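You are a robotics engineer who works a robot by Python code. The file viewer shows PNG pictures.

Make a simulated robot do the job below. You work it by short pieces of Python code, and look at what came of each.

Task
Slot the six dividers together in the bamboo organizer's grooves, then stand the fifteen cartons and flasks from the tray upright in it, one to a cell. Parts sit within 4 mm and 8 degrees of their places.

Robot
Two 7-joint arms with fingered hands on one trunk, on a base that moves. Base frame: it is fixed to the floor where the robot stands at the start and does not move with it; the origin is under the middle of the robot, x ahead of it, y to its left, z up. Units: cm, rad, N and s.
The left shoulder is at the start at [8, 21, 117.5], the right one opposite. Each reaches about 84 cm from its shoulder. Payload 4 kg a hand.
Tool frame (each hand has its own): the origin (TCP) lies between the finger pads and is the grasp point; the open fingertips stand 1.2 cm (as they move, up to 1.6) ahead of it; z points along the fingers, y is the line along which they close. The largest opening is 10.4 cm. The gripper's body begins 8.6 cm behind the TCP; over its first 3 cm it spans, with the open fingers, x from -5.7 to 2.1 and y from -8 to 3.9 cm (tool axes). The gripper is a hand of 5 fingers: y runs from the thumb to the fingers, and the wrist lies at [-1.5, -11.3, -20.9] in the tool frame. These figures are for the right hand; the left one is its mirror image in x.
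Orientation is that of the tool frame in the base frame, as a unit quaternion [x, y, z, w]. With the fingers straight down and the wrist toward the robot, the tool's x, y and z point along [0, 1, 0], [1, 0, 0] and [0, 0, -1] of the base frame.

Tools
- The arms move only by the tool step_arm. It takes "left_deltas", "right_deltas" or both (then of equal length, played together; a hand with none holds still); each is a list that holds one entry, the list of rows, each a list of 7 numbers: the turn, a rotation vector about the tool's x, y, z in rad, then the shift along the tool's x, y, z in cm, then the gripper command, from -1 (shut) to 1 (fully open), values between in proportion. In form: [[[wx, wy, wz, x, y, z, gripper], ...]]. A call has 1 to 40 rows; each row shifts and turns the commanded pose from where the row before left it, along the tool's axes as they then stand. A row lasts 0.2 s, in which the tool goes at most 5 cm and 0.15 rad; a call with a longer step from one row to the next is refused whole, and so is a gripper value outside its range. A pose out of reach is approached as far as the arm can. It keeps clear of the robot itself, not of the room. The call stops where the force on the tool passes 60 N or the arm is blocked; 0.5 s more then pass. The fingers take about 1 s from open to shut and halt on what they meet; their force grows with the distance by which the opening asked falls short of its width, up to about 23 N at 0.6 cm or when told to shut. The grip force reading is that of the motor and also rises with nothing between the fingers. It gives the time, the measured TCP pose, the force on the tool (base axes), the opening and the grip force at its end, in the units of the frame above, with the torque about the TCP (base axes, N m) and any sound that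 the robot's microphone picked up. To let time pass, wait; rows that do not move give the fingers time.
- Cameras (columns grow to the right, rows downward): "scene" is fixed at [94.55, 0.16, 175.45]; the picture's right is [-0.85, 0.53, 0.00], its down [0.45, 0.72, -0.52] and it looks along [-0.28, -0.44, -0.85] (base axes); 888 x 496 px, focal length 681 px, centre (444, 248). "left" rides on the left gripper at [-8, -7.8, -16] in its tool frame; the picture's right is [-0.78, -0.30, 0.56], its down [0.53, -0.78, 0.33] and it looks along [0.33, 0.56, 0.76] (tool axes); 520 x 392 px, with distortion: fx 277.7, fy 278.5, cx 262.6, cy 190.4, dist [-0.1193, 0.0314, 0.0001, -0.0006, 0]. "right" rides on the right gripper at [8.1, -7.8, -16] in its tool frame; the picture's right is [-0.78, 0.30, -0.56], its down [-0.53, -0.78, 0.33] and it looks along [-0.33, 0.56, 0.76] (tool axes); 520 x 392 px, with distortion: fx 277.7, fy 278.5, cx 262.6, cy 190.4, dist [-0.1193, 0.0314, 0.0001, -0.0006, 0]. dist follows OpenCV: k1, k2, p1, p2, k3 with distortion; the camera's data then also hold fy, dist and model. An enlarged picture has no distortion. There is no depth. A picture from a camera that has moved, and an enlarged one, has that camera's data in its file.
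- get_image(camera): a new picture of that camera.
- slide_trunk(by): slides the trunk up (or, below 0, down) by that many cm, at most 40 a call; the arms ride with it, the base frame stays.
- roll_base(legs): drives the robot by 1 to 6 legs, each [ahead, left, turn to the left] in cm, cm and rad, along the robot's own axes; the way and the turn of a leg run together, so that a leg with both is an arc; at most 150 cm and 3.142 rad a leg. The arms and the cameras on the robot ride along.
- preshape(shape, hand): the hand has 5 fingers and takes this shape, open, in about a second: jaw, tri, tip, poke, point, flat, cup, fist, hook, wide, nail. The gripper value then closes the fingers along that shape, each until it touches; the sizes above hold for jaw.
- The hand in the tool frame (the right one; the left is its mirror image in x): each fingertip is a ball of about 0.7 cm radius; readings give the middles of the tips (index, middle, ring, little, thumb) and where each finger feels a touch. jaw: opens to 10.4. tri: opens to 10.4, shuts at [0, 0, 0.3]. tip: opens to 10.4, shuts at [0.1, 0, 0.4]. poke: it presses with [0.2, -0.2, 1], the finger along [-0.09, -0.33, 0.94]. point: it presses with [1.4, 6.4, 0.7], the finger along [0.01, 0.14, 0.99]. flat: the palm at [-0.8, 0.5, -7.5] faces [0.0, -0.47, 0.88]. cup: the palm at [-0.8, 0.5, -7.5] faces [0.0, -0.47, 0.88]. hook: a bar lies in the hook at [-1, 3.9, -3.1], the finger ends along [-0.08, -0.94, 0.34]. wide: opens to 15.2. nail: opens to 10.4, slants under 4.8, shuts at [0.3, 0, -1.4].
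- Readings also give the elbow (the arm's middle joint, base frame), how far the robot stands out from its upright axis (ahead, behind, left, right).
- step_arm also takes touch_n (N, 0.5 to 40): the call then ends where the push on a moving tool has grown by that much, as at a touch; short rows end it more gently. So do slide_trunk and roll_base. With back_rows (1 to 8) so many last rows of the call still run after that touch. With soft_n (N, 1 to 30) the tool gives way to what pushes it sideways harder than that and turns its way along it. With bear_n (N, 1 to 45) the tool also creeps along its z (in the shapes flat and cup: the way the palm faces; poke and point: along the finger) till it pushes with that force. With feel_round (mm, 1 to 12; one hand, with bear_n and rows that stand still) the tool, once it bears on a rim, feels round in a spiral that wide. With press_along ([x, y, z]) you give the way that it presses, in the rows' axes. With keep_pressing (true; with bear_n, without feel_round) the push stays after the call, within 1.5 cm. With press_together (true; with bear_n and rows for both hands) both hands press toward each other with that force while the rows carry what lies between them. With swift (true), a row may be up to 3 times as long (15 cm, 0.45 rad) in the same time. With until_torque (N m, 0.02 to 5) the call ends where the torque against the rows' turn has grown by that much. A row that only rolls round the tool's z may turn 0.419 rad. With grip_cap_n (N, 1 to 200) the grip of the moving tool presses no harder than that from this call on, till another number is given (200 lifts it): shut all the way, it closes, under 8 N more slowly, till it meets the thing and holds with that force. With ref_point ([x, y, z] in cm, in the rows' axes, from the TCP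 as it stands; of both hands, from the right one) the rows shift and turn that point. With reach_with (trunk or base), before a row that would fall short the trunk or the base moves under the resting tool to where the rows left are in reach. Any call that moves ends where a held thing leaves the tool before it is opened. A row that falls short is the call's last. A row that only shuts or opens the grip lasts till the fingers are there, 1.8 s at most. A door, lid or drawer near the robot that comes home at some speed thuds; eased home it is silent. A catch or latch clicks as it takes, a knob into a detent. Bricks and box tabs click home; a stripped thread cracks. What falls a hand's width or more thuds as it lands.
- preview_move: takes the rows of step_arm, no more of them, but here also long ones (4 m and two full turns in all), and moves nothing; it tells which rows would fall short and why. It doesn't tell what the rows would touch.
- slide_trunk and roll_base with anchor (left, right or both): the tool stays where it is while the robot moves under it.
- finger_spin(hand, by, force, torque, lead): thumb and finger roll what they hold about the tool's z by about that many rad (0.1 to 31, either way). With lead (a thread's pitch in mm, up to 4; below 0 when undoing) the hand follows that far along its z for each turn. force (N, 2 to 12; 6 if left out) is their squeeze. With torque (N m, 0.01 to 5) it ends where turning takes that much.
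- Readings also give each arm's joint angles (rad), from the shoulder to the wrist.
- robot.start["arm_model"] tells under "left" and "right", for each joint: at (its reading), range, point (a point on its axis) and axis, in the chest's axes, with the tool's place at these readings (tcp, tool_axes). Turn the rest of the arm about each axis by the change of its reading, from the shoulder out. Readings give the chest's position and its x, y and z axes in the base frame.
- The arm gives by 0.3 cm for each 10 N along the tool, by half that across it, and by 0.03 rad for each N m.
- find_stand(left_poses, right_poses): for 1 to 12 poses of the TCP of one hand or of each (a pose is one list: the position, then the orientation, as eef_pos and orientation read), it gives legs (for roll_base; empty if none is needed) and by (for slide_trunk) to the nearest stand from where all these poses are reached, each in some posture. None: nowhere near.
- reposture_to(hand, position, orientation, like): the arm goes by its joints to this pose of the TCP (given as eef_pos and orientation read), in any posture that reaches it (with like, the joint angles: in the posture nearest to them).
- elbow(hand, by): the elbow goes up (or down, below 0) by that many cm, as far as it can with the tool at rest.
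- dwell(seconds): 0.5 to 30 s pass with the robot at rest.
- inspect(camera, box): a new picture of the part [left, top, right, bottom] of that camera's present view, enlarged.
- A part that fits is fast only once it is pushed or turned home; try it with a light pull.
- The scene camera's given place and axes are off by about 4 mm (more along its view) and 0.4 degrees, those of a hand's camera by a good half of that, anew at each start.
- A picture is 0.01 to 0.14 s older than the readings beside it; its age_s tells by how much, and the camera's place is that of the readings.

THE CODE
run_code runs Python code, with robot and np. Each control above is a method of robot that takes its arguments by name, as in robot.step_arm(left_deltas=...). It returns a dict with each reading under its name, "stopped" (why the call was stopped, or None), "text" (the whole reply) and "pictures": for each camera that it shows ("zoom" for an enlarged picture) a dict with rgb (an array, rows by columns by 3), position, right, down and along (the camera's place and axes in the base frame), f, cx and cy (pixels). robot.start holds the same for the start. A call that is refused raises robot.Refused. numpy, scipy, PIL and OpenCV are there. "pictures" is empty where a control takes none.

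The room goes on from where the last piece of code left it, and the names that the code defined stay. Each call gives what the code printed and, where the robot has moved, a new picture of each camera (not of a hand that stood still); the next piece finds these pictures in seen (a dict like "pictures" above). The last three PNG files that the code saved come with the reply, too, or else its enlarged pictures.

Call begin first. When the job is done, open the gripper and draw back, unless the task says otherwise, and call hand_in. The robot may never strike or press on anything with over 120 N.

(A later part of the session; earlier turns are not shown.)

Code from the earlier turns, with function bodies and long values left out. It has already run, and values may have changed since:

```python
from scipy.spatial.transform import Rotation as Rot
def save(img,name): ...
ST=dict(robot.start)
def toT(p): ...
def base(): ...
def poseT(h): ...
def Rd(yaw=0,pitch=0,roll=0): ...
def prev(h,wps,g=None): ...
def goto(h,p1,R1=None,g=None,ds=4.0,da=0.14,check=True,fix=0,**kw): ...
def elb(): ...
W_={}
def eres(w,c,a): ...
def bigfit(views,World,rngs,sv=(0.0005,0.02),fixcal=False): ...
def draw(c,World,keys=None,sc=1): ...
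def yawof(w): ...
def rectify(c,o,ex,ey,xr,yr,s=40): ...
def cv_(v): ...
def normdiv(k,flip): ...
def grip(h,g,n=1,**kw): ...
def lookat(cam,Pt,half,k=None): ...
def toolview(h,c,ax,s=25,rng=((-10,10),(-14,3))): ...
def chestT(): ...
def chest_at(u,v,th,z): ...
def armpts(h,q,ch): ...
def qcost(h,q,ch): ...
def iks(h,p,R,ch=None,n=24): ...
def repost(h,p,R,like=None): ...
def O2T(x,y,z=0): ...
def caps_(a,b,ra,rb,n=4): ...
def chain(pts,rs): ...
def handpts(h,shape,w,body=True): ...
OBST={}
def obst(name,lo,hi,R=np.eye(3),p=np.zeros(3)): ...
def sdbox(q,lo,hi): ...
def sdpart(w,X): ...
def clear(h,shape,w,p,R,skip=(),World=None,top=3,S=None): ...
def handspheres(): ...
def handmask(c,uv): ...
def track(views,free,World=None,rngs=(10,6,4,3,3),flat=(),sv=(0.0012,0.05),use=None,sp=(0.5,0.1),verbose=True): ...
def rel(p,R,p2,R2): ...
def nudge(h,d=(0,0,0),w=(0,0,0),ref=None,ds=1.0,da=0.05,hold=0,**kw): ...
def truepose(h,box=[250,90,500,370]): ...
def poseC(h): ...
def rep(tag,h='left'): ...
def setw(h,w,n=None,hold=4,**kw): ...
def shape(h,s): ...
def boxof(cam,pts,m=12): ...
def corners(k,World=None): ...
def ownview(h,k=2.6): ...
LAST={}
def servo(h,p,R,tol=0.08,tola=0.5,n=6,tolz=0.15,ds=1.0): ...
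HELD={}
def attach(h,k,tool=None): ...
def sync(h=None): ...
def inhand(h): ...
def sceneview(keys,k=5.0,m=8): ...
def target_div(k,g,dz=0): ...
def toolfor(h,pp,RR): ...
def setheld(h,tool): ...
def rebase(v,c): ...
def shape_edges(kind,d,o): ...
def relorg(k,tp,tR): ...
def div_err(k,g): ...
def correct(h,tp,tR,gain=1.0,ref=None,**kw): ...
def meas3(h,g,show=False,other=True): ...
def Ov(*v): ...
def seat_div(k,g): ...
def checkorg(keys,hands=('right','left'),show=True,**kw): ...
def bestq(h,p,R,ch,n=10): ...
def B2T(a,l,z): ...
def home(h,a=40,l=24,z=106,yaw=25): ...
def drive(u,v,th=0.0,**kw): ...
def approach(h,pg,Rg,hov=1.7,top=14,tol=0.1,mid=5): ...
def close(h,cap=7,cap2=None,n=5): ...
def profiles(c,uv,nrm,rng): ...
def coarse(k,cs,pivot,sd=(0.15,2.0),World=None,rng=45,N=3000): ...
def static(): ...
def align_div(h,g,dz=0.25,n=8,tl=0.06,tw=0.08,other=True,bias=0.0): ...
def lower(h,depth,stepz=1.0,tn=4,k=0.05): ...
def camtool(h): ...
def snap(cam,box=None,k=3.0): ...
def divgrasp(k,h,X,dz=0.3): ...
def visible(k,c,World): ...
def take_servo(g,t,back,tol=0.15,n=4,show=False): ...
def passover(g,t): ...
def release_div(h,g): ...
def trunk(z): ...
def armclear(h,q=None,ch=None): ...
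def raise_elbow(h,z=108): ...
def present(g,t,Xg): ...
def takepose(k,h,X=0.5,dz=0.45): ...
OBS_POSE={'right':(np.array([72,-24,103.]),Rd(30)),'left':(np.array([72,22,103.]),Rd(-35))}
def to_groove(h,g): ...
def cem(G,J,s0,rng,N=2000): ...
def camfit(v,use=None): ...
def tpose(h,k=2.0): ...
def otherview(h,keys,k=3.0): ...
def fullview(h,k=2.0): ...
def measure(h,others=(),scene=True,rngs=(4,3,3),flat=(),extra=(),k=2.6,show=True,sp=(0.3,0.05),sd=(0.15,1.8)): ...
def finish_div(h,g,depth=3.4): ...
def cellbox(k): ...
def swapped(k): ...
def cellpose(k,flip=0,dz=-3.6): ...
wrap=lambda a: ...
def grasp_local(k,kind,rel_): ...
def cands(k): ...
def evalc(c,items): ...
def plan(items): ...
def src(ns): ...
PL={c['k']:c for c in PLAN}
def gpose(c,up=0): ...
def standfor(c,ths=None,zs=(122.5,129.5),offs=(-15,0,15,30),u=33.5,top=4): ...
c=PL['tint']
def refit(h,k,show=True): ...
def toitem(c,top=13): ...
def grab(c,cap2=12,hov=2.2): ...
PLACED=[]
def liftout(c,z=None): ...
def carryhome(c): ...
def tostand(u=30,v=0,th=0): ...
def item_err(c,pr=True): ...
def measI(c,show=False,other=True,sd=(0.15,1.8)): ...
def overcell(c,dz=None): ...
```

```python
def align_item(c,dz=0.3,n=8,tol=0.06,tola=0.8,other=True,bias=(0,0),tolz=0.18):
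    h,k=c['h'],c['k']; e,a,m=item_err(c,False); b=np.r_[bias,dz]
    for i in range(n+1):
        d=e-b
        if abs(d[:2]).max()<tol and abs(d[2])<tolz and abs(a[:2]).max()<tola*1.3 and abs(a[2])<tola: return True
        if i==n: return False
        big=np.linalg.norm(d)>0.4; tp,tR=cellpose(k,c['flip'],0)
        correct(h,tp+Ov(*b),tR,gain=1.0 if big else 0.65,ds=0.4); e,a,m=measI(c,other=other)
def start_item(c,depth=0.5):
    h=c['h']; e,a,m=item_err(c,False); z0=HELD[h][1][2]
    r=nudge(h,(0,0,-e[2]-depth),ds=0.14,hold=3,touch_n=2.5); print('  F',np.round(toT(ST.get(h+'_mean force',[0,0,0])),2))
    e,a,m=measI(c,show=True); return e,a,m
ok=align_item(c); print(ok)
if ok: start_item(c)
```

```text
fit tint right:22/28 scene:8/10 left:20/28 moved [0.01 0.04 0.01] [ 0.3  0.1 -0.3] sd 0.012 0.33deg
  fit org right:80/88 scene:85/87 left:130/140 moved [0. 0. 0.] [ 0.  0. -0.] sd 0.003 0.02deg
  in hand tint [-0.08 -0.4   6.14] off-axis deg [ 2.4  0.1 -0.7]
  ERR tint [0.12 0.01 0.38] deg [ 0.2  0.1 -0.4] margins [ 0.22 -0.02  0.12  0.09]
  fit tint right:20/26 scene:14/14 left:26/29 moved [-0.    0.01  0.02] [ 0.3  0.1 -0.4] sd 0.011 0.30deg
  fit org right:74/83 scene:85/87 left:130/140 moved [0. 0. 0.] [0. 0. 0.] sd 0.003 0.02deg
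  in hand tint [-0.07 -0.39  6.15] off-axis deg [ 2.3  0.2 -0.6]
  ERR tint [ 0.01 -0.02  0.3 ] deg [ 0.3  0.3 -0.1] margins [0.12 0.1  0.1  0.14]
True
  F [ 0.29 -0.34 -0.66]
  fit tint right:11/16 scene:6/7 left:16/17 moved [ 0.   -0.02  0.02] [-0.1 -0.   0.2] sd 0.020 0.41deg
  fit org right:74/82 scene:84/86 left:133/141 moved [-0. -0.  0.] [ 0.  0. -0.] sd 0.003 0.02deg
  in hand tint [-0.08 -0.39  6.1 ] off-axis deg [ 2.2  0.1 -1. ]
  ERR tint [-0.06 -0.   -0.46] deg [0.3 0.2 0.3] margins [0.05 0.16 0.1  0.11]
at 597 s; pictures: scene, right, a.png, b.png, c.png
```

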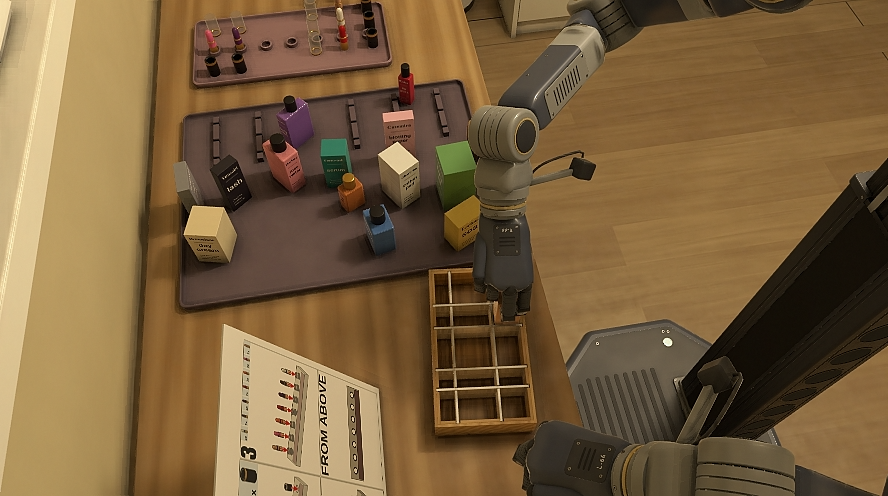

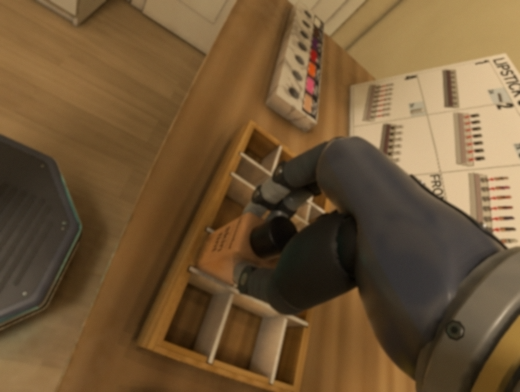

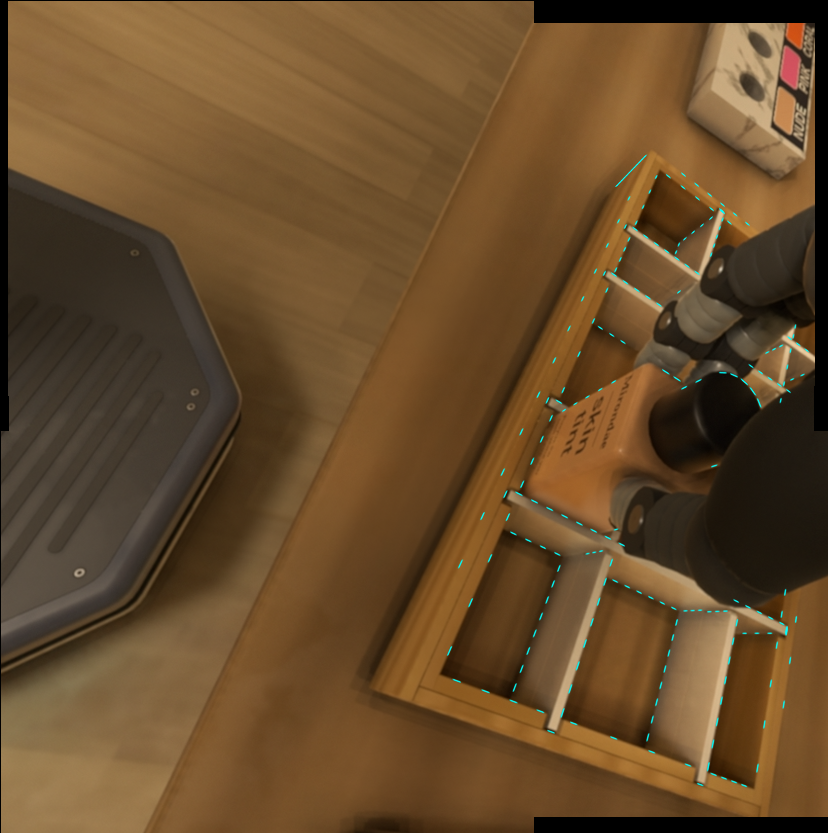

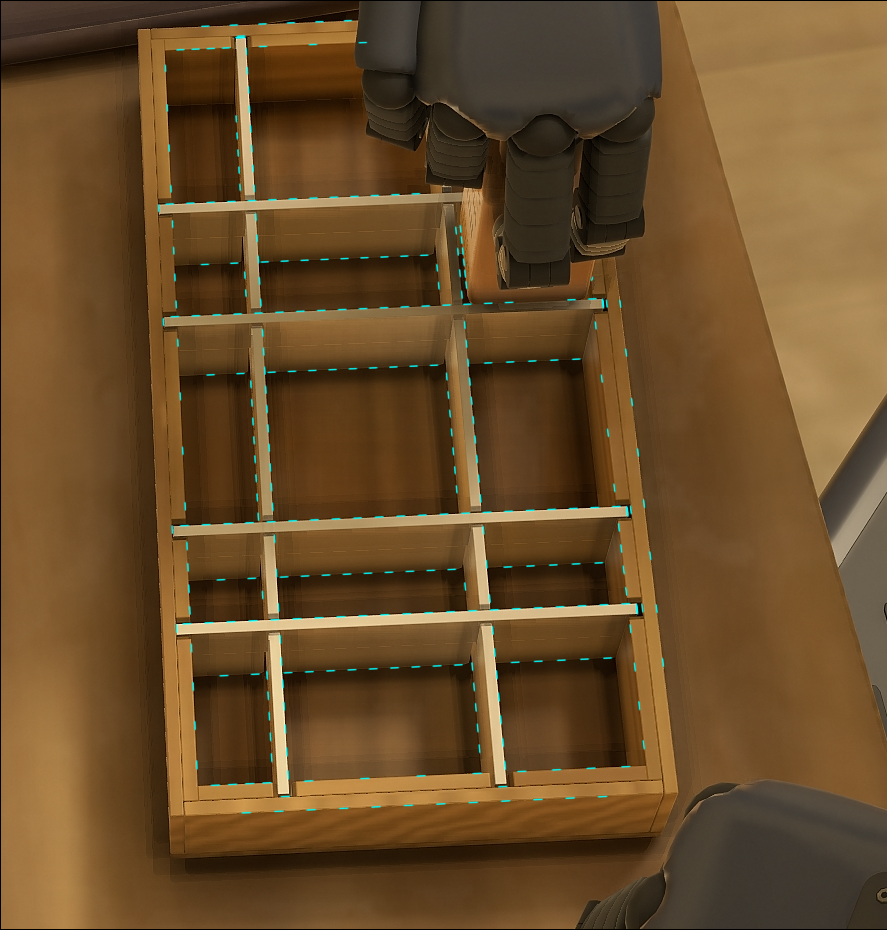

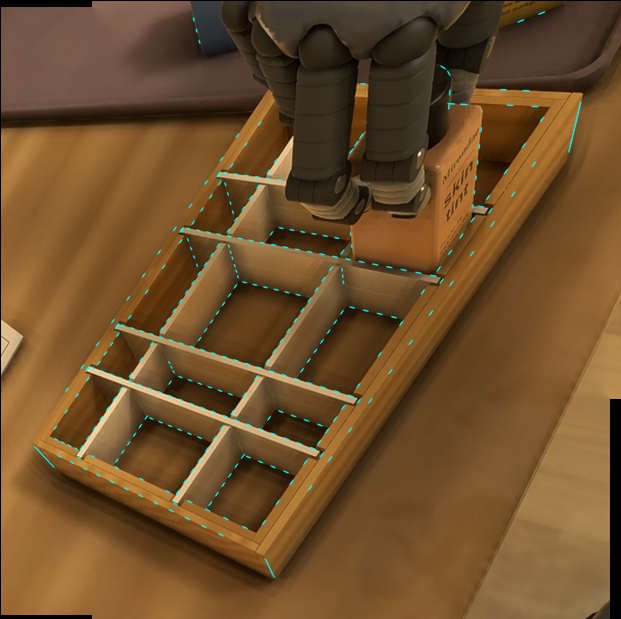

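```python
def sink_item(c):
    h=c['h']; e,a,m=item_err(c,False); assert e[2]<-0.25 and abs(a).max()<2.5
    goal=-3.6+c['drop']-0.05
    assert lower(h,1.3,stepz=0.65); e,a,m=measI(c,sd=(0.1,1.0)); assert e[2]<-1.3 and abs(a).max()<3
    lower(h,e[2]-goal,stepz=0.65,tn=3); e,a,m=measI(c,sd=(0.1,1.0),show=True); assert e[2]<goal+0.35
def release_item(c,ex=1.0,up=None):
    h,k=c['h'],c['k']
    setw(h,c['wd']+ex,n=5,hold=4); HELD.pop(h); tp,tR=cellpose(k,c['flip']); W_[k]=dict(W_[k],p=tp,R=tR)
    if k not in PLACED: PLACED.append(k)
    nudge(h,(0,0,3.5),ds=0.5); nudge(h,(0,0,up or 102-poseT(h)[0][2]),ds=2.5)
    checkall([k])
def checkall(keys,show=True):
    vs=[sceneview(['org']+PLACED)]
    for h in ('right','left'): vs.append(otherview('left' if h=='right' else 'right',['org']+list(keys)))
    cs=track(vs,['org']+list(keys),flat=['org'],rngs=(6,4,3,3),sp=(0.2,0.03))
    if show:
        for q,f in zip(cs,'abc'): save(draw(q,W_),f+'.png')
    for k in keys:
        e,a=relorg(k,*cellpose(k,PL[k]['flip'])); print('  SEAT',k,np.round(e,2),np.round(a,1))
sink_item(c); release_item(c)
```

```text
lower 0.65 [ 0.   0.1 -0.7] [-0.   0.1 -0.5]
   lower 1.3 [ 0.2  0.1 -0.6] [-0.8 -1.1 -1.1]
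  fit tint right:13/14 left:12/13 moved [-0.01  0.   -0.02] [-0.1  0.1  0.4] sd 0.023 0.57deg
  fit org right:70/80 scene:84/86 left:130/138 moved [ 0. -0.  0.] [0. 0. 0.] sd 0.003 0.02deg
  in hand tint [-0.05 -0.38  6.12] off-axis deg [ 2.1  0.  -2.2]
  ERR tint [-0.07 -0.05 -1.66] deg [0.5 0.1 1.6] margins [0.   0.14 0.01 0.13]
   lower 0.65 [-0.   0.  -0.6] [ 0.1  0.7 -0.5]
   lower 1.3 [-0.   0.8 -0.3] [ 0.8  0.9 -0.8]
   lower 1.84 [ 0.3 -0.  -0.2] [ 0.1 -0.4 -0.3]
  fit tint right:12/13 left:9/11 moved [-0.01  0.01  0.  ] [ 0.2  0.1 -0.4] sd 0.035 0.70deg
  fit org right:62/68 scene:84/86 left:130/140 moved [0. 0. 0.] [0. 0. 0.] sd 0.003 0.02deg
  in hand tint [-0.06 -0.38  6.12] off-axis deg [ 1.9 -0.1 -1.3]
  ERR tint [-0.   -0.09 -3.51] deg [0.7 0.1 0.7] margins [ 0.1   0.09 -0.03  0.23]
setw right w=3.96 f=0.2 [[0.89, 2.76, 0.38], [-0.84, 2.77, 0.43], [-2.5, -0.73, -5.55], [-3.63, -0.74, -6.27], [0.02, -2.76, 0.28]]
  fit org scene:99/102 right:103/110 left:160/171 moved [-0.  0.  0.] [ 0.  0. -0.] sd 0.002 0.02deg
  fit tint scene:22/26 right:24/27 left:21/24 moved [ 0.01 -0.11  0.09] [ 0.3 -0.3 -0.5] sd 0.025 0.32deg
  SEAT tint [ 0.02 -0.11  0.09] [ 0.4 -0.3 -0.5]
at 611 s; pictures: scene, right, a.png, b.png, c.png
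```

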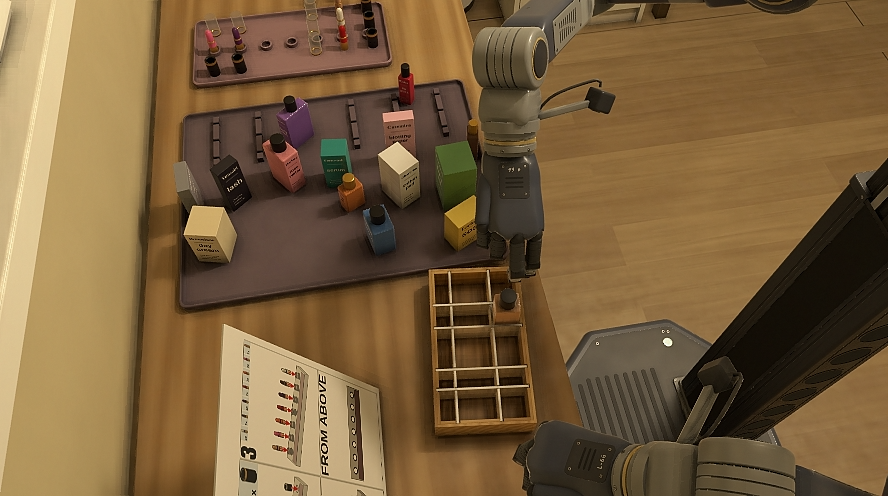

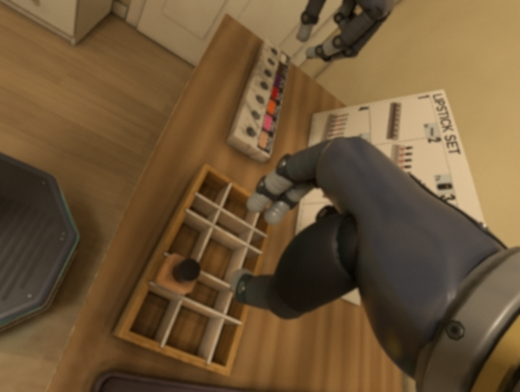

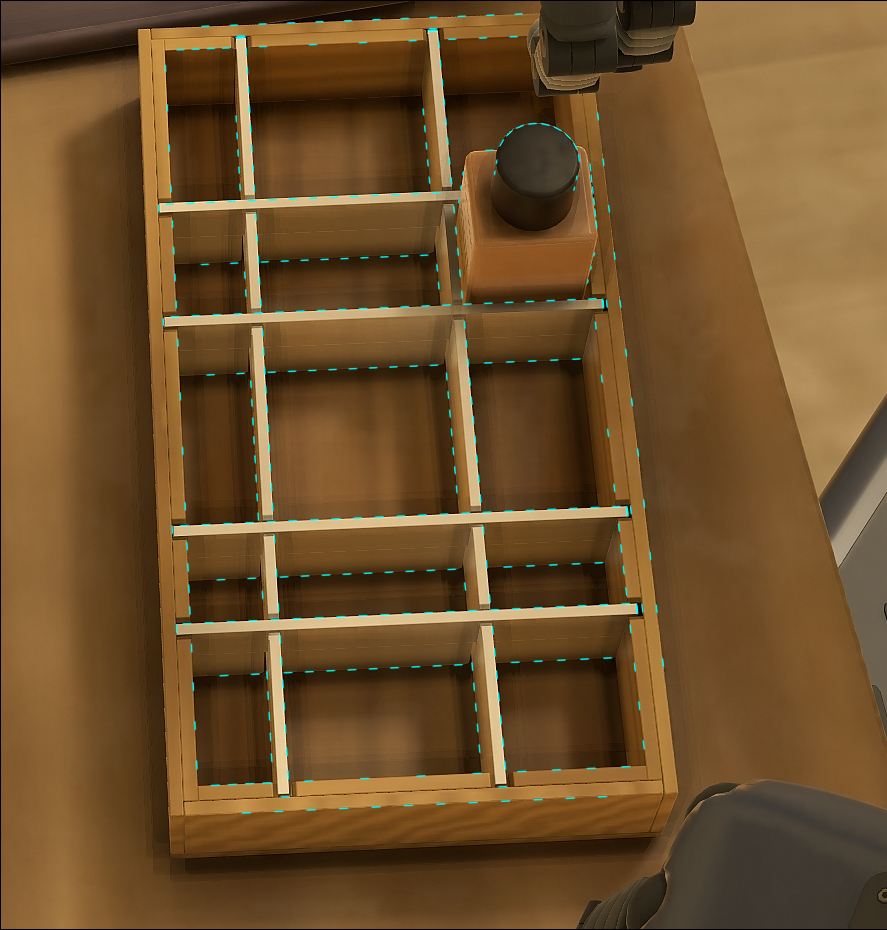

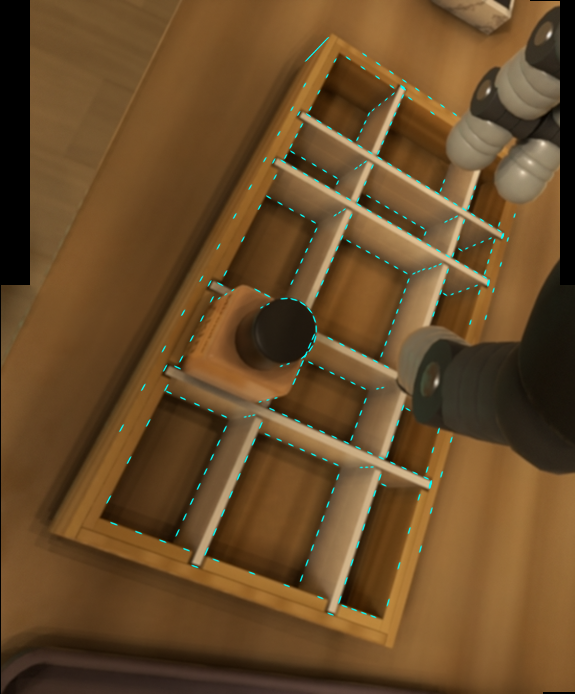

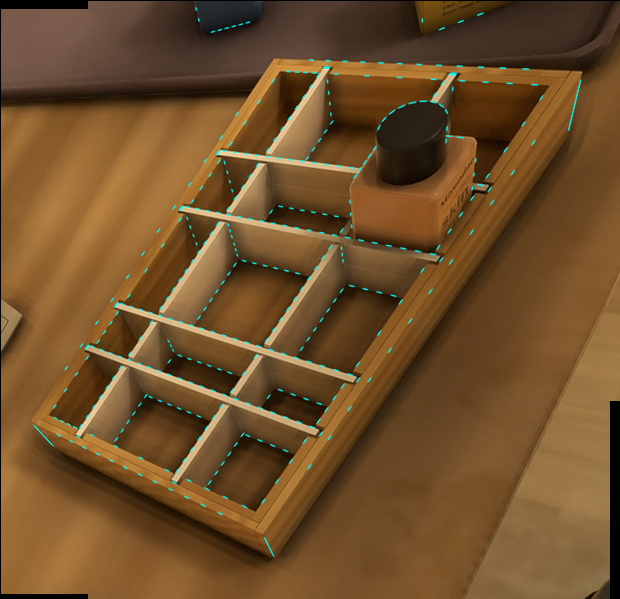

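```python
def sink_item(c):
    h=c['h']; e,a,m=item_err(c,False); assert e[2]<-0.25 and abs(a).max()<2.5
    goal=-3.6+c['drop']
    assert lower(h,1.3,stepz=0.65); e,a,m=measI(c,sd=(0.1,1.0)); assert e[2]<-1.3 and abs(a).max()<3
    lower(h,e[2]-goal,stepz=0.65,tn=3); e,a,m=measI(c,sd=(0.1,1.0),show=True); assert e[2]<goal+0.35
c=PL['blue']; pg,Rg=gpose(c)
print(clear('right','tri',c['wd']+1.4,pg,Rg,skip=['blue']))
toitem(c); grab(c)
```

```text
[(3.57, 'orange'), (3.94, 'white'), (4.95, 'table')]
setw right w=4.68 f=0.1 [[0.92, 3.16, 0.36], [-0.86, 3.12, 0.45], [-2.5, -0.73, -5.55], [-3.63, -0.74, -6.27], [-0.13, -3.23, 0.36]]
right at [ 85.91 -23.11  99.67] err [-0.45  0.2   0.17] 0.45deg F=[-0.2  0.  -0.4] w=4.64
{'left': array([ 42.,  36., 104.]), 'right': array([ 50., -42., 111.])} (20.94, 'green')
  fit blue right:34/43 scene:44/47 moved [-0.   -0.01 -0.  ] [-0.   0.  -0.1] sd 0.005 0.13deg
{'left': array([ 42.,  36., 104.]), 'right': array([ 48., -41., 109.])} (16.84, 'green')
servo right 2 err [0.07 0.02 0.13] [0.09 0.01 0.07]
at grasp [ 0.078 -0.121 -0.024] [0.   0.02 0.1 ] [-0.38, -0.37, -0.43]
closed right w=3.04 f=11.8 touch [[0.95, 1.74, 0.32], [-0.88, 1.73, 0.45], None, None, [0.01, -1.81, 0.36]] F [0.11, -0.16, 0.1]
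  fit blue right:26/30 scene:35/40 moved [ 0.02  0.   -0.03] [ 0.1 -0.1 -0. ] sd 0.013 0.17deg
  in hand blue [ 0.13 -0.26  5.9 ] off-axis deg [1.9 0.1 0.8]
  moved by closing [-0.02  -0.004 -0.02 ] [ 0.17  0.02 -0.68]
  F [-0.23, -0.12, -1.35] 3.05
  fit blue right:27/30 scene:36/40 moved [ 0.01 -0.01 -0.  ] [-0.1 -0.1 -0.1] sd 0.012 0.17deg
  in hand blue [ 0.18 -0.24  5.91] off-axis deg [1.7 0.6 0.8]
  lifted [0.03  0.025 1.542] [ 0.67 -0.15 -0.67]
at 626 s; pictures: scene, right, a.png, b.png
```

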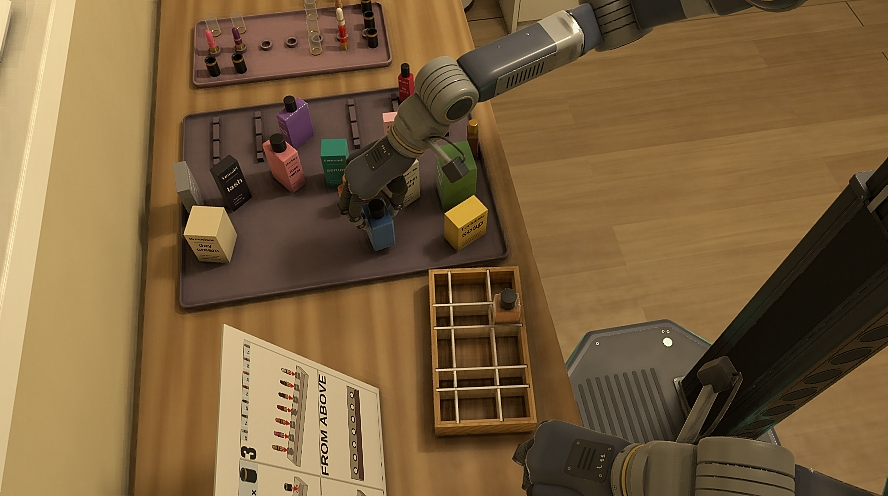

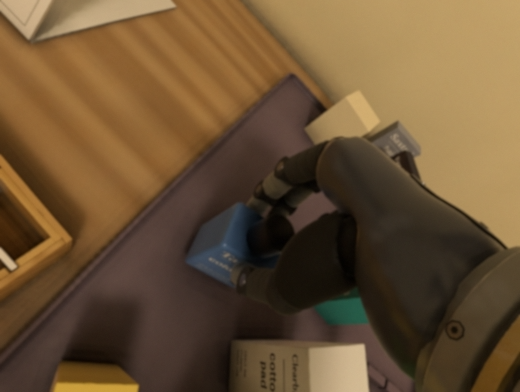

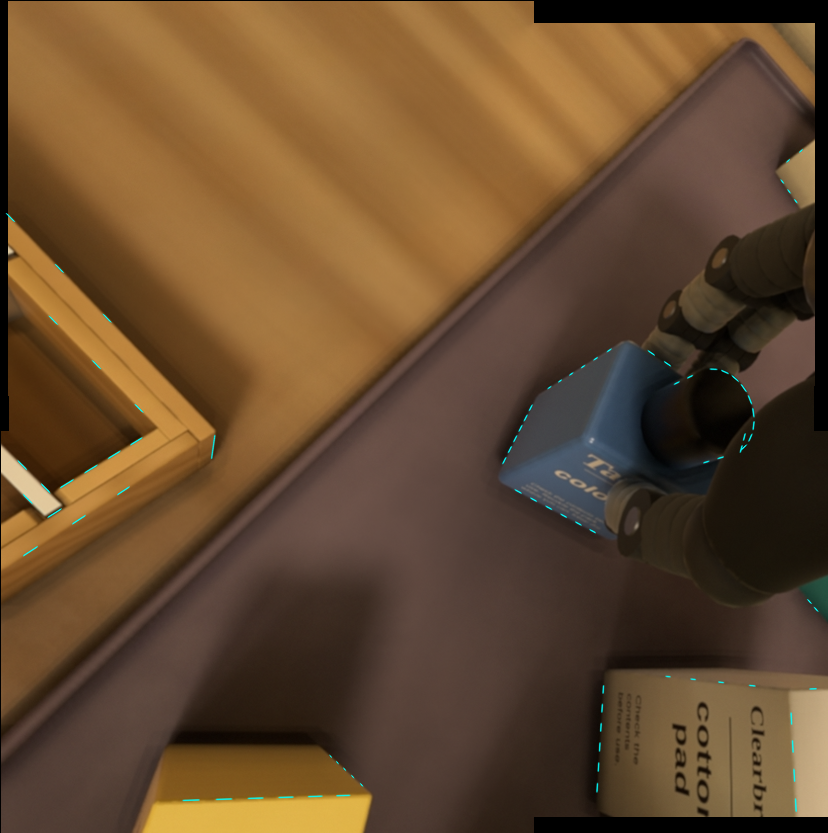

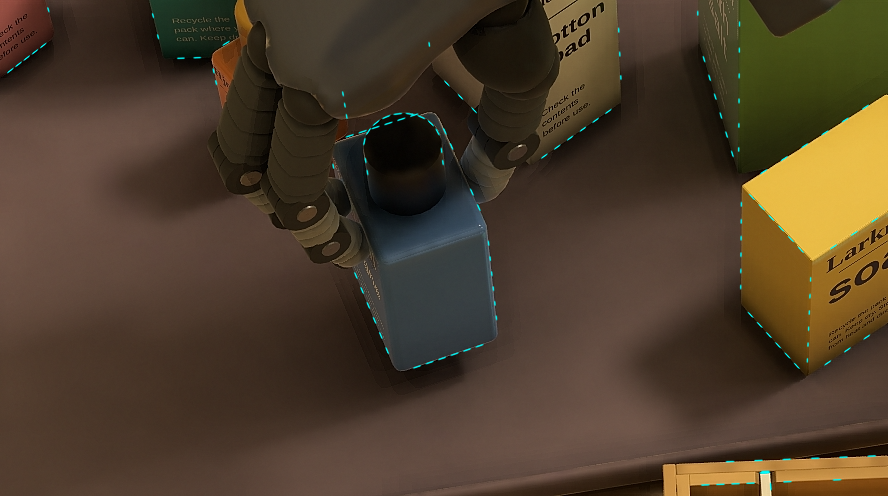

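```python
def to_rim(c,other=True):
    h=c['h']; e,a,m=item_err(c,False)
    if e[2]>2.5: align_item(c,dz=e[2]-0.8,tol=0.13,tola=1.2,other=other,tolz=0.4,n=5); e,a,m=item_err(c,False)
    while e[2]>1.0:
        dz=max(e[2]-2.2,0.45); tp,tR=cellpose(c['k'],c['flip'],dz); d=tp-W_[c['k']]['p']; d[:2]*=0.7
        r=nudge(h,d,ds=0.4,hold=1,touch_n=2.5); e,a,m=measI(c,other=other)
        assert not r['stopped'] and abs(e[2]-dz)<0.4
        if abs(e[:2]).max()>0.22 or abs(a).max()>1.8: align_item(c,dz=e[2],tol=0.13,tola=1.2,other=other,tolz=0.4,n=4); e,a,m=item_err(c,False)
    return align_item(c,other=other)
liftout(c); overcell(c)
ok=to_rim(c); print(ok)
if ok: start_item(c)
```

```text
left at [ 72.    22.08 103.02] err [0.   0.08 0.02] 0.42deg F=[0.  1.2 0.6] w=1.07
right at [ 69.39  -9.75 100.16] err [-0.03  0.14 -0.25] 0.50deg F=[ 0.2 -0.4 -0.9] w=3.12
right at [69.5  -9.77 97.35] err [ 0.09  0.12 -0.05] 0.56deg F=[-0.2  0.5 -1.2] w=3.12
{'left': array([ 42.,  36., 104.]), 'right': array([ 49., -35., 105.])} (18.97, 'brown') [0.813, 0.621, -1.698, 2.152, 0.019, -1.738, 1.126]
  fit blue right:25/31 scene:32/42 left:12/14 moved [-0.01 -0.01  0.01] [-0.   0.1 -0.1] sd 0.012 0.16deg
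  fit org right:95/104 scene:94/101 left:156/168 moved [ 0. -0.  0.] [0. 0. 0.] sd 0.002 0.02deg
  in hand blue [ 0.16 -0.29  5.92] off-axis deg [2.2 0.7 0.5]
  ERR blue [-0.12  0.05  7.16] deg [0.2 1.  0.3] margins [0.01 0.24 0.18 0.08]
  fit blue right:23/31 scene:31/40 left:9/16 moved [ 0.01 -0.01 -0.01] [-0.   0.1  0.2] sd 0.012 0.17deg
  fit org right:95/104 scene:96/100 left:154/167 moved [0. 0. 0.] [0. 0. 0.] sd 0.002 0.02deg
  in hand blue [ 0.16 -0.29  5.94] off-axis deg [2.3 0.5 0.2]
  ERR blue [-0.03 -0.01  6.37] deg [-0.1 -0.3  0.2] margins [0.1  0.16 0.13 0.14]
  fit blue right:24/32 scene:28/40 left:13/14 moved [ 0.   -0.02 -0.  ] [-0.4  0.  -0.2] sd 0.012 0.16deg
  fit org right:98/104 scene:94/99 left:146/156 moved [0. 0. 0.] [0. 0. 0.] sd 0.002 0.02deg
  in hand blue [ 0.14 -0.29  5.95] off-axis deg [2.4 0.1 0.3]
  ERR blue [-0.06 -0.17  4.13] deg [-0.6 -0.2  0.1] margins [ 0.07  0.2  -0.03  0.31]
  fit blue right:22/27 scene:23/29 left:13/14 moved [0.01 0.08 0.03] [ 0.7 -0.2 -0.1] sd 0.018 0.17deg
  fit org right:92/97 scene:91/96 left:146/157 moved [0. 0. 0.] [0. 0. 0.] sd 0.003 0.02deg
  in hand blue [ 0.14 -0.3   5.94] off-axis deg [ 2.4  0.4 -0.8]
  ERR blue [0.11 0.04 2.06] deg [-0.3 -0.2  1.2] margins [ 0.2  -0.02  0.15  0.06]
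  fit blue right:19/23 scene:21/25 left:12/13 moved [0. 0. 0.] [ 0.  -0.1 -0.2] sd 0.025 0.22deg
  fit org right:82/87 scene:89/94 left:147/157 moved [-0.  0.  0.] [ 0.  0. -0.] sd 0.003 0.02deg
  in hand blue [ 0.14 -0.29  5.93] off-axis deg [2.  0.6 0. ]
  ERR blue [0.05 0.03 0.49] deg [-0.  -0.6  0.3] margins [0.18 0.07 0.16 0.1 ]
  fit blue right:19/24 scene:17/26 left:13/14 moved [ 0.01  0.07 -0.02] [ 0.7  0.  -0. ] sd 0.025 0.22deg
  fit org right:79/84 scene:86/94 left:147/157 moved [ 0. -0.  0.] [0. 0. 0.] sd 0.003 0.02deg
  in hand blue [ 0.19 -0.3   5.91] off-axis deg [2.2 0.5 0.1]
  ERR blue [-0.04  0.04  0.34] deg [-0.1  0.1 -0.3] margins [0.08 0.17 0.18 0.09]
True
  F [-0.14 -0.1  -0.8 ]
  fit blue right:14/16 scene:15/19 left:6/8 moved [-0.03 -0.04  0.01] [-0.4  0.3  0.3] sd 0.034 0.30deg
  fit org right:71/74 scene:88/94 left:144/155 moved [-0. -0.  0.] [ 0.  0. -0.] sd 0.003 0.02deg
  in hand blue [ 0.12 -0.3   5.91] off-axis deg [ 2.1  0.3 -0.1]
  ERR blue [-0.04 -0.11 -0.5 ] deg [-0.3  0.  -0. ] margins [0.1  0.18 0.03 0.25]
at 641 s; pictures: scene, right, left, a.png, b.png, c.png
```

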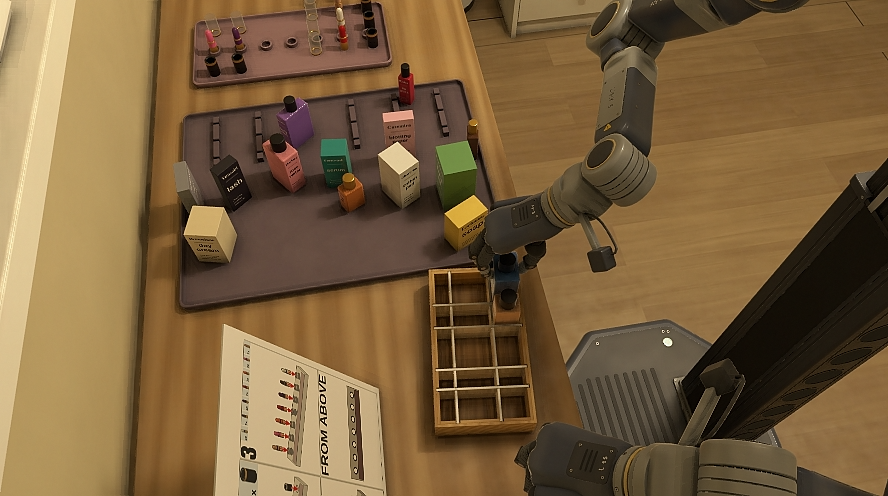

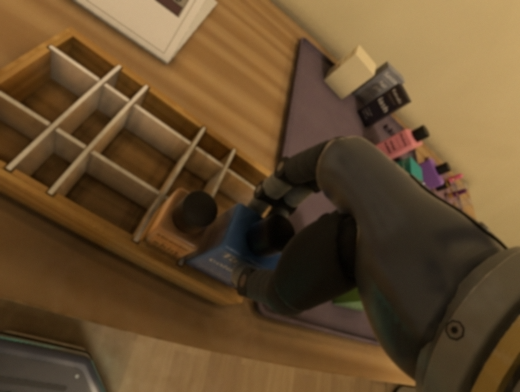

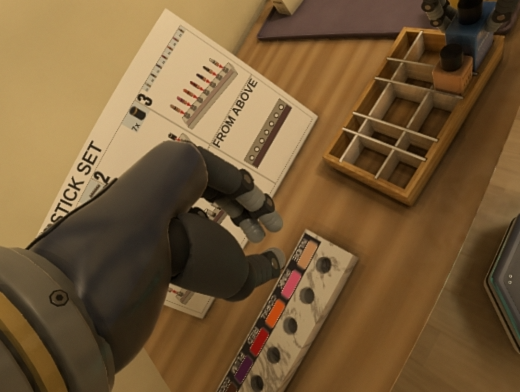

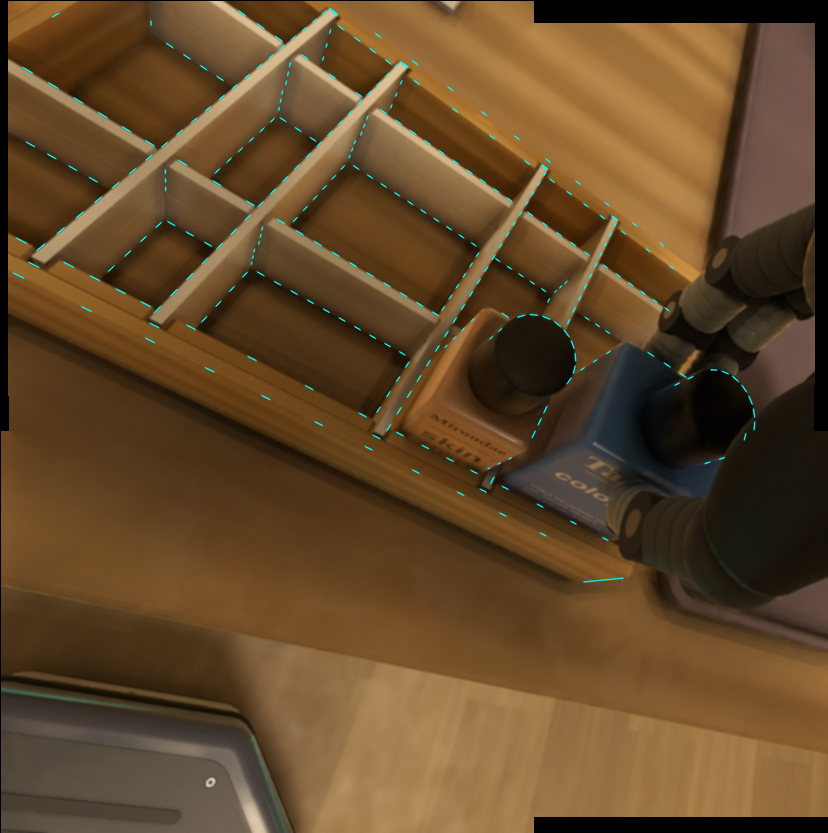

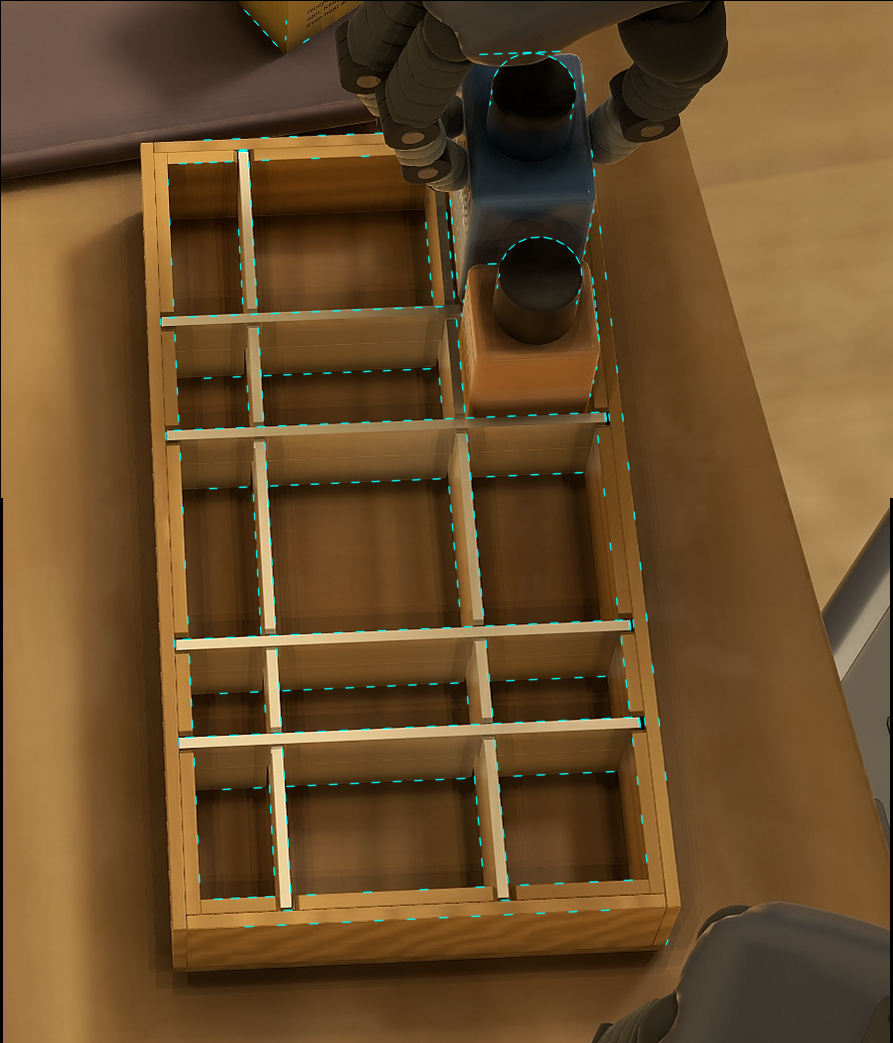

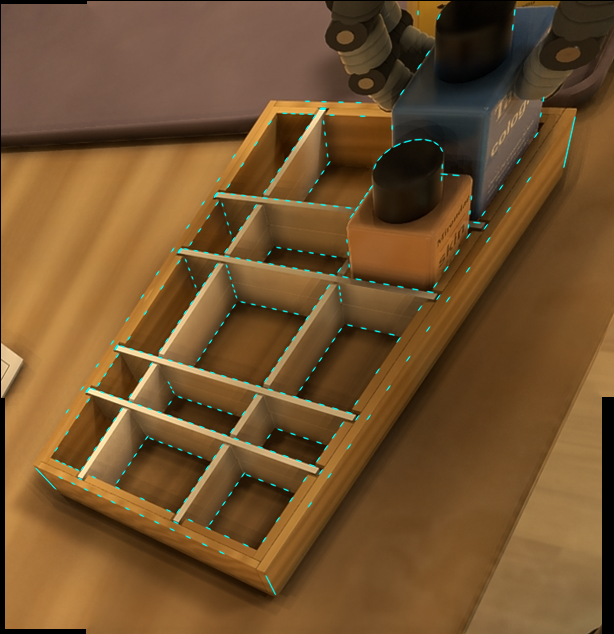

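```python
sink_item(c); release_item(c)
home('right'); home('left'); print(elb())
c=PL['cream']; pg,Rg=gpose(c); print(clear('left','tri',c['wd']+1.4,pg,Rg,skip=['cream']))
tostand(33.5,-28,-40); setw('left',c['wd']+1.4)
print(prev('left',[(pg+[0,0,13],Rg),(pg,Rg)])); print(elb())
```

```text
lower 0.65 [ 0.4  0.2 -1. ] [ 0.2 -0.1 -0.9]
   lower 1.3 [-0.1  0.1 -0.8] [ 0.3 -0.2 -0.2]
  fit blue right:9/14 scene:16/19 left:15/17 moved [-0.05  0.05  0.01] [ 0.3  0.4 -0.8] sd 0.040 0.31deg
  fit org right:64/69 scene:89/93 left:145/154 moved [ 0. -0. -0.] [ 0.  0. -0.] sd 0.003 0.02deg
  in hand blue [ 0.26 -0.31  5.91] off-axis deg [2.1 1.4 0.3]
  ERR blue [-0.08  0.02 -1.77] deg [ 0.7  0.1 -0.5] margins [0.04 0.2  0.13 0.13]
   lower 0.65 [ 0.   0.3 -1.2] [-0.3 -0.  -0.8]
   lower 1.3 [ 0.  -0.1 -0.8] [-0.4  0.7 -1.2]
   lower 1.68 [-0.   0.  -0.9] [-0.1 -0.2 -1.7]
  fit blue right:8/12 scene:15/19 left:15/16 moved [0.03 0.07 0.03] [ 0.2 -0.1  0.1] sd 0.045 0.45deg
  fit org right:49/53 scene:88/91 left:136/147 moved [-0. -0. -0.] [ 0.  0. -0.] sd 0.003 0.02deg
  in hand blue [ 0.37 -0.3   5.87] off-axis deg [1.8 1.7 0.1]
  ERR blue [-0.11  0.13 -3.44] deg [ 1.1 -0.2 -0.1] margins [0.01 0.26 0.2  0.08]
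setw right w=4.53 f=0.0 [[0.89, 2.88, 0.43], [-0.91, 3.03, 0.35], [-2.52, -0.71, -5.58], [-3.64, -0.78, -6.23], [-0.03, -3.12, 0.3]]
  fit org scene:100/108 right:115/127 left:144/154 moved [-0.  0.  0.] [ 0.  0. -0.] sd 0.002 0.02deg
  fit blue scene:28/29 right:24/29 left:14/18 moved [-0.09  0.06  0.05] [ 0.4 -0.1 -0.5] sd 0.022 0.21deg
  SEAT blue [-0.09  0.04  0.05] [ 0.4 -0.  -0.5]
right at [ 69.84 -24.46 105.52] err [-0.07 -0.19 -0.48] 0.13deg F=[ 0.2  0.4 -0.3] w=4.56
left at [ 70.06  23.73 105.78] err [-0.07  0.01 -0.22] 0.32deg F=[0.  0.  0.9] w=1.07
{'left': array([ 42.,  36., 104.]), 'right': array([ 39., -44., 110.])}
[(2.3, 'grey'), (5.75, 'wall'), (6.33, 'table')]
drive None [ 33.6 -28.3] -0.8
drive None [ 33.6 -28. ] -39.5
setw left w=6.27 f=0.0 [[-0.87, 3.93, 0.47], [0.75, 3.79, 0.39], [2.5, -0.68, -5.48], [3.57, -0.77, -6.23], [-0.06, -3.94, 0.36]]
every row is in reach
{'left': array([ 66.,  -7., 104.]), 'right': array([ 13., -67., 110.])}
at 665 s; pictures: scene, right, left, a.png, b.png, c.png
```

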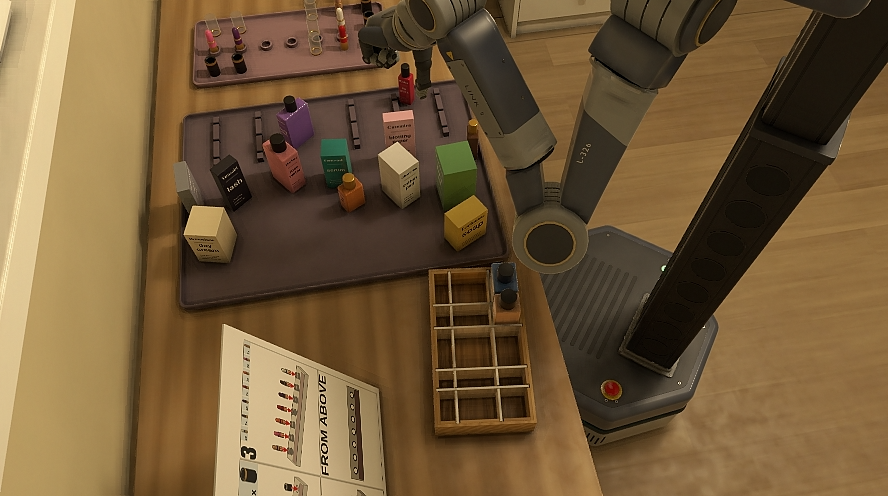

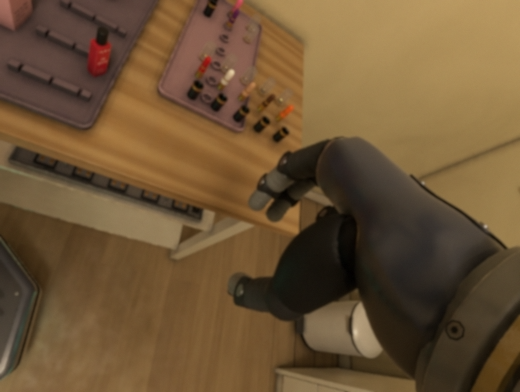

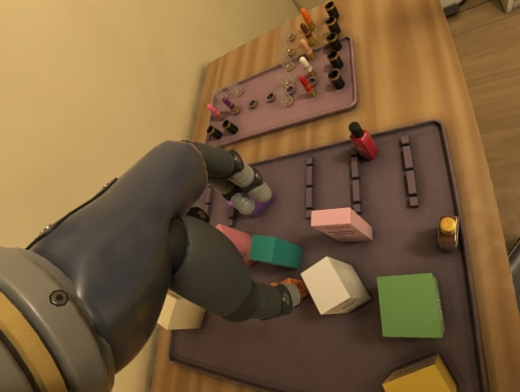

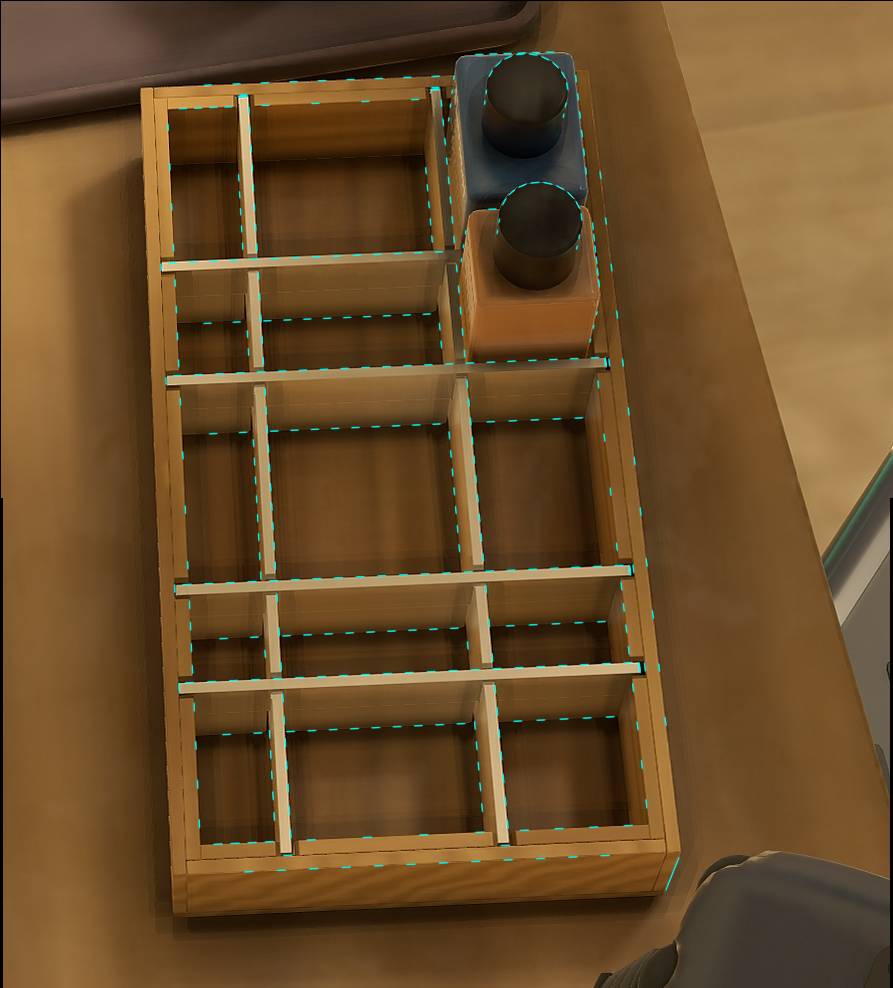

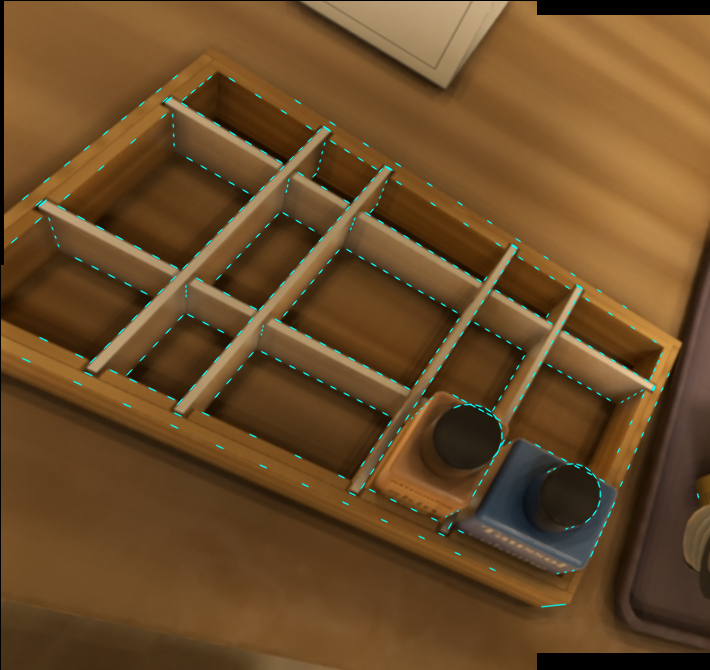

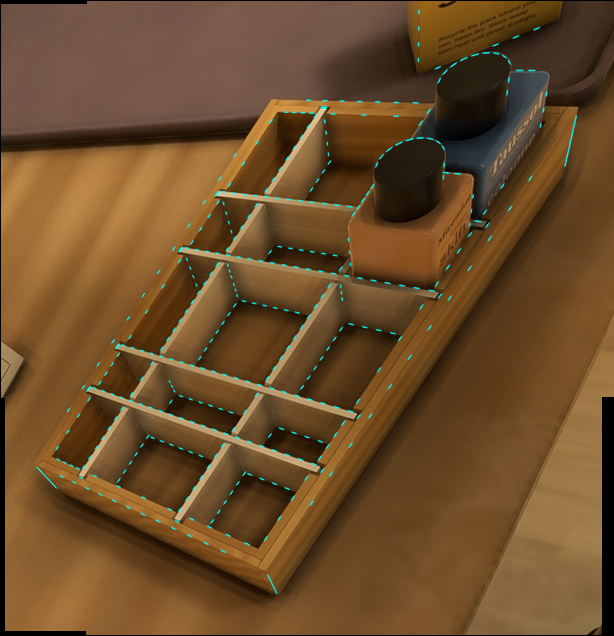

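```python
raise_elbow('left',110); toitem(c); assert armclear('left')[0]>6; grab(c)
```

```text
elbow None [ 69.   1. 110.] (14.65, 'tint')
left at [112.85 -26.81 100.75] err [ 0.34 -0.12 -0.15] 0.14deg F=[ 0.2 -0.7  0.3] w=6.31
{'left': array([ 77.,  -6., 115.]), 'right': array([ 13., -67., 110.])} (8.37, 'shelf')
  fit cream left:50/50 scene:53/54 moved [-0.  0. -0.] [ 0.  -0.  -0.2] sd 0.005 0.08deg
{'left': array([ 76.,  -6., 113.]), 'right': array([ 13., -67., 110.])} (14.07, 'shelf')
servo left 2 err [-0.   -0.   -0.08] [ 0.11 -0.3   0.09]
at grasp [-0.105  0.03   0.003] [ 0.02 -0.31  0.07] [0.12, 0.06, 0.17]
closed left w=4.28 f=12.2 touch [[-0.92, 2.33, 0.35], [0.86, 2.29, 0.41], None, None, [-0.01, -2.64, 0.32]] F [-0.22, -0.02, -0.05]
  fit cream left:29/36 scene:28/34 moved [-0.01  0.01  0.01] [-0.   0.1 -0. ] sd 0.012 0.09deg
  in hand cream [ 0.02 -0.36  7.26] off-axis deg [ 2.3  0.2 -0.3]
  moved by closing [-0.073  0.141  0.051] [ 0.38 -0.12  0.21]
  F [0.12, 0.27, -0.75] 4.28
  fit cream left:33/39 scene:26/35 moved [-0.02  0.01  0.01] [ 0.1  0.3 -0. ] sd 0.012 0.09deg
  in hand cream [ 0.02 -0.35  7.27] off-axis deg [ 2.2  0.2 -0.3]
  lifted [-0.124  0.069  1.497] [ 0.37 -0.21  0.24]
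at 680 s; pictures: scene, left, a.png, b.png
```

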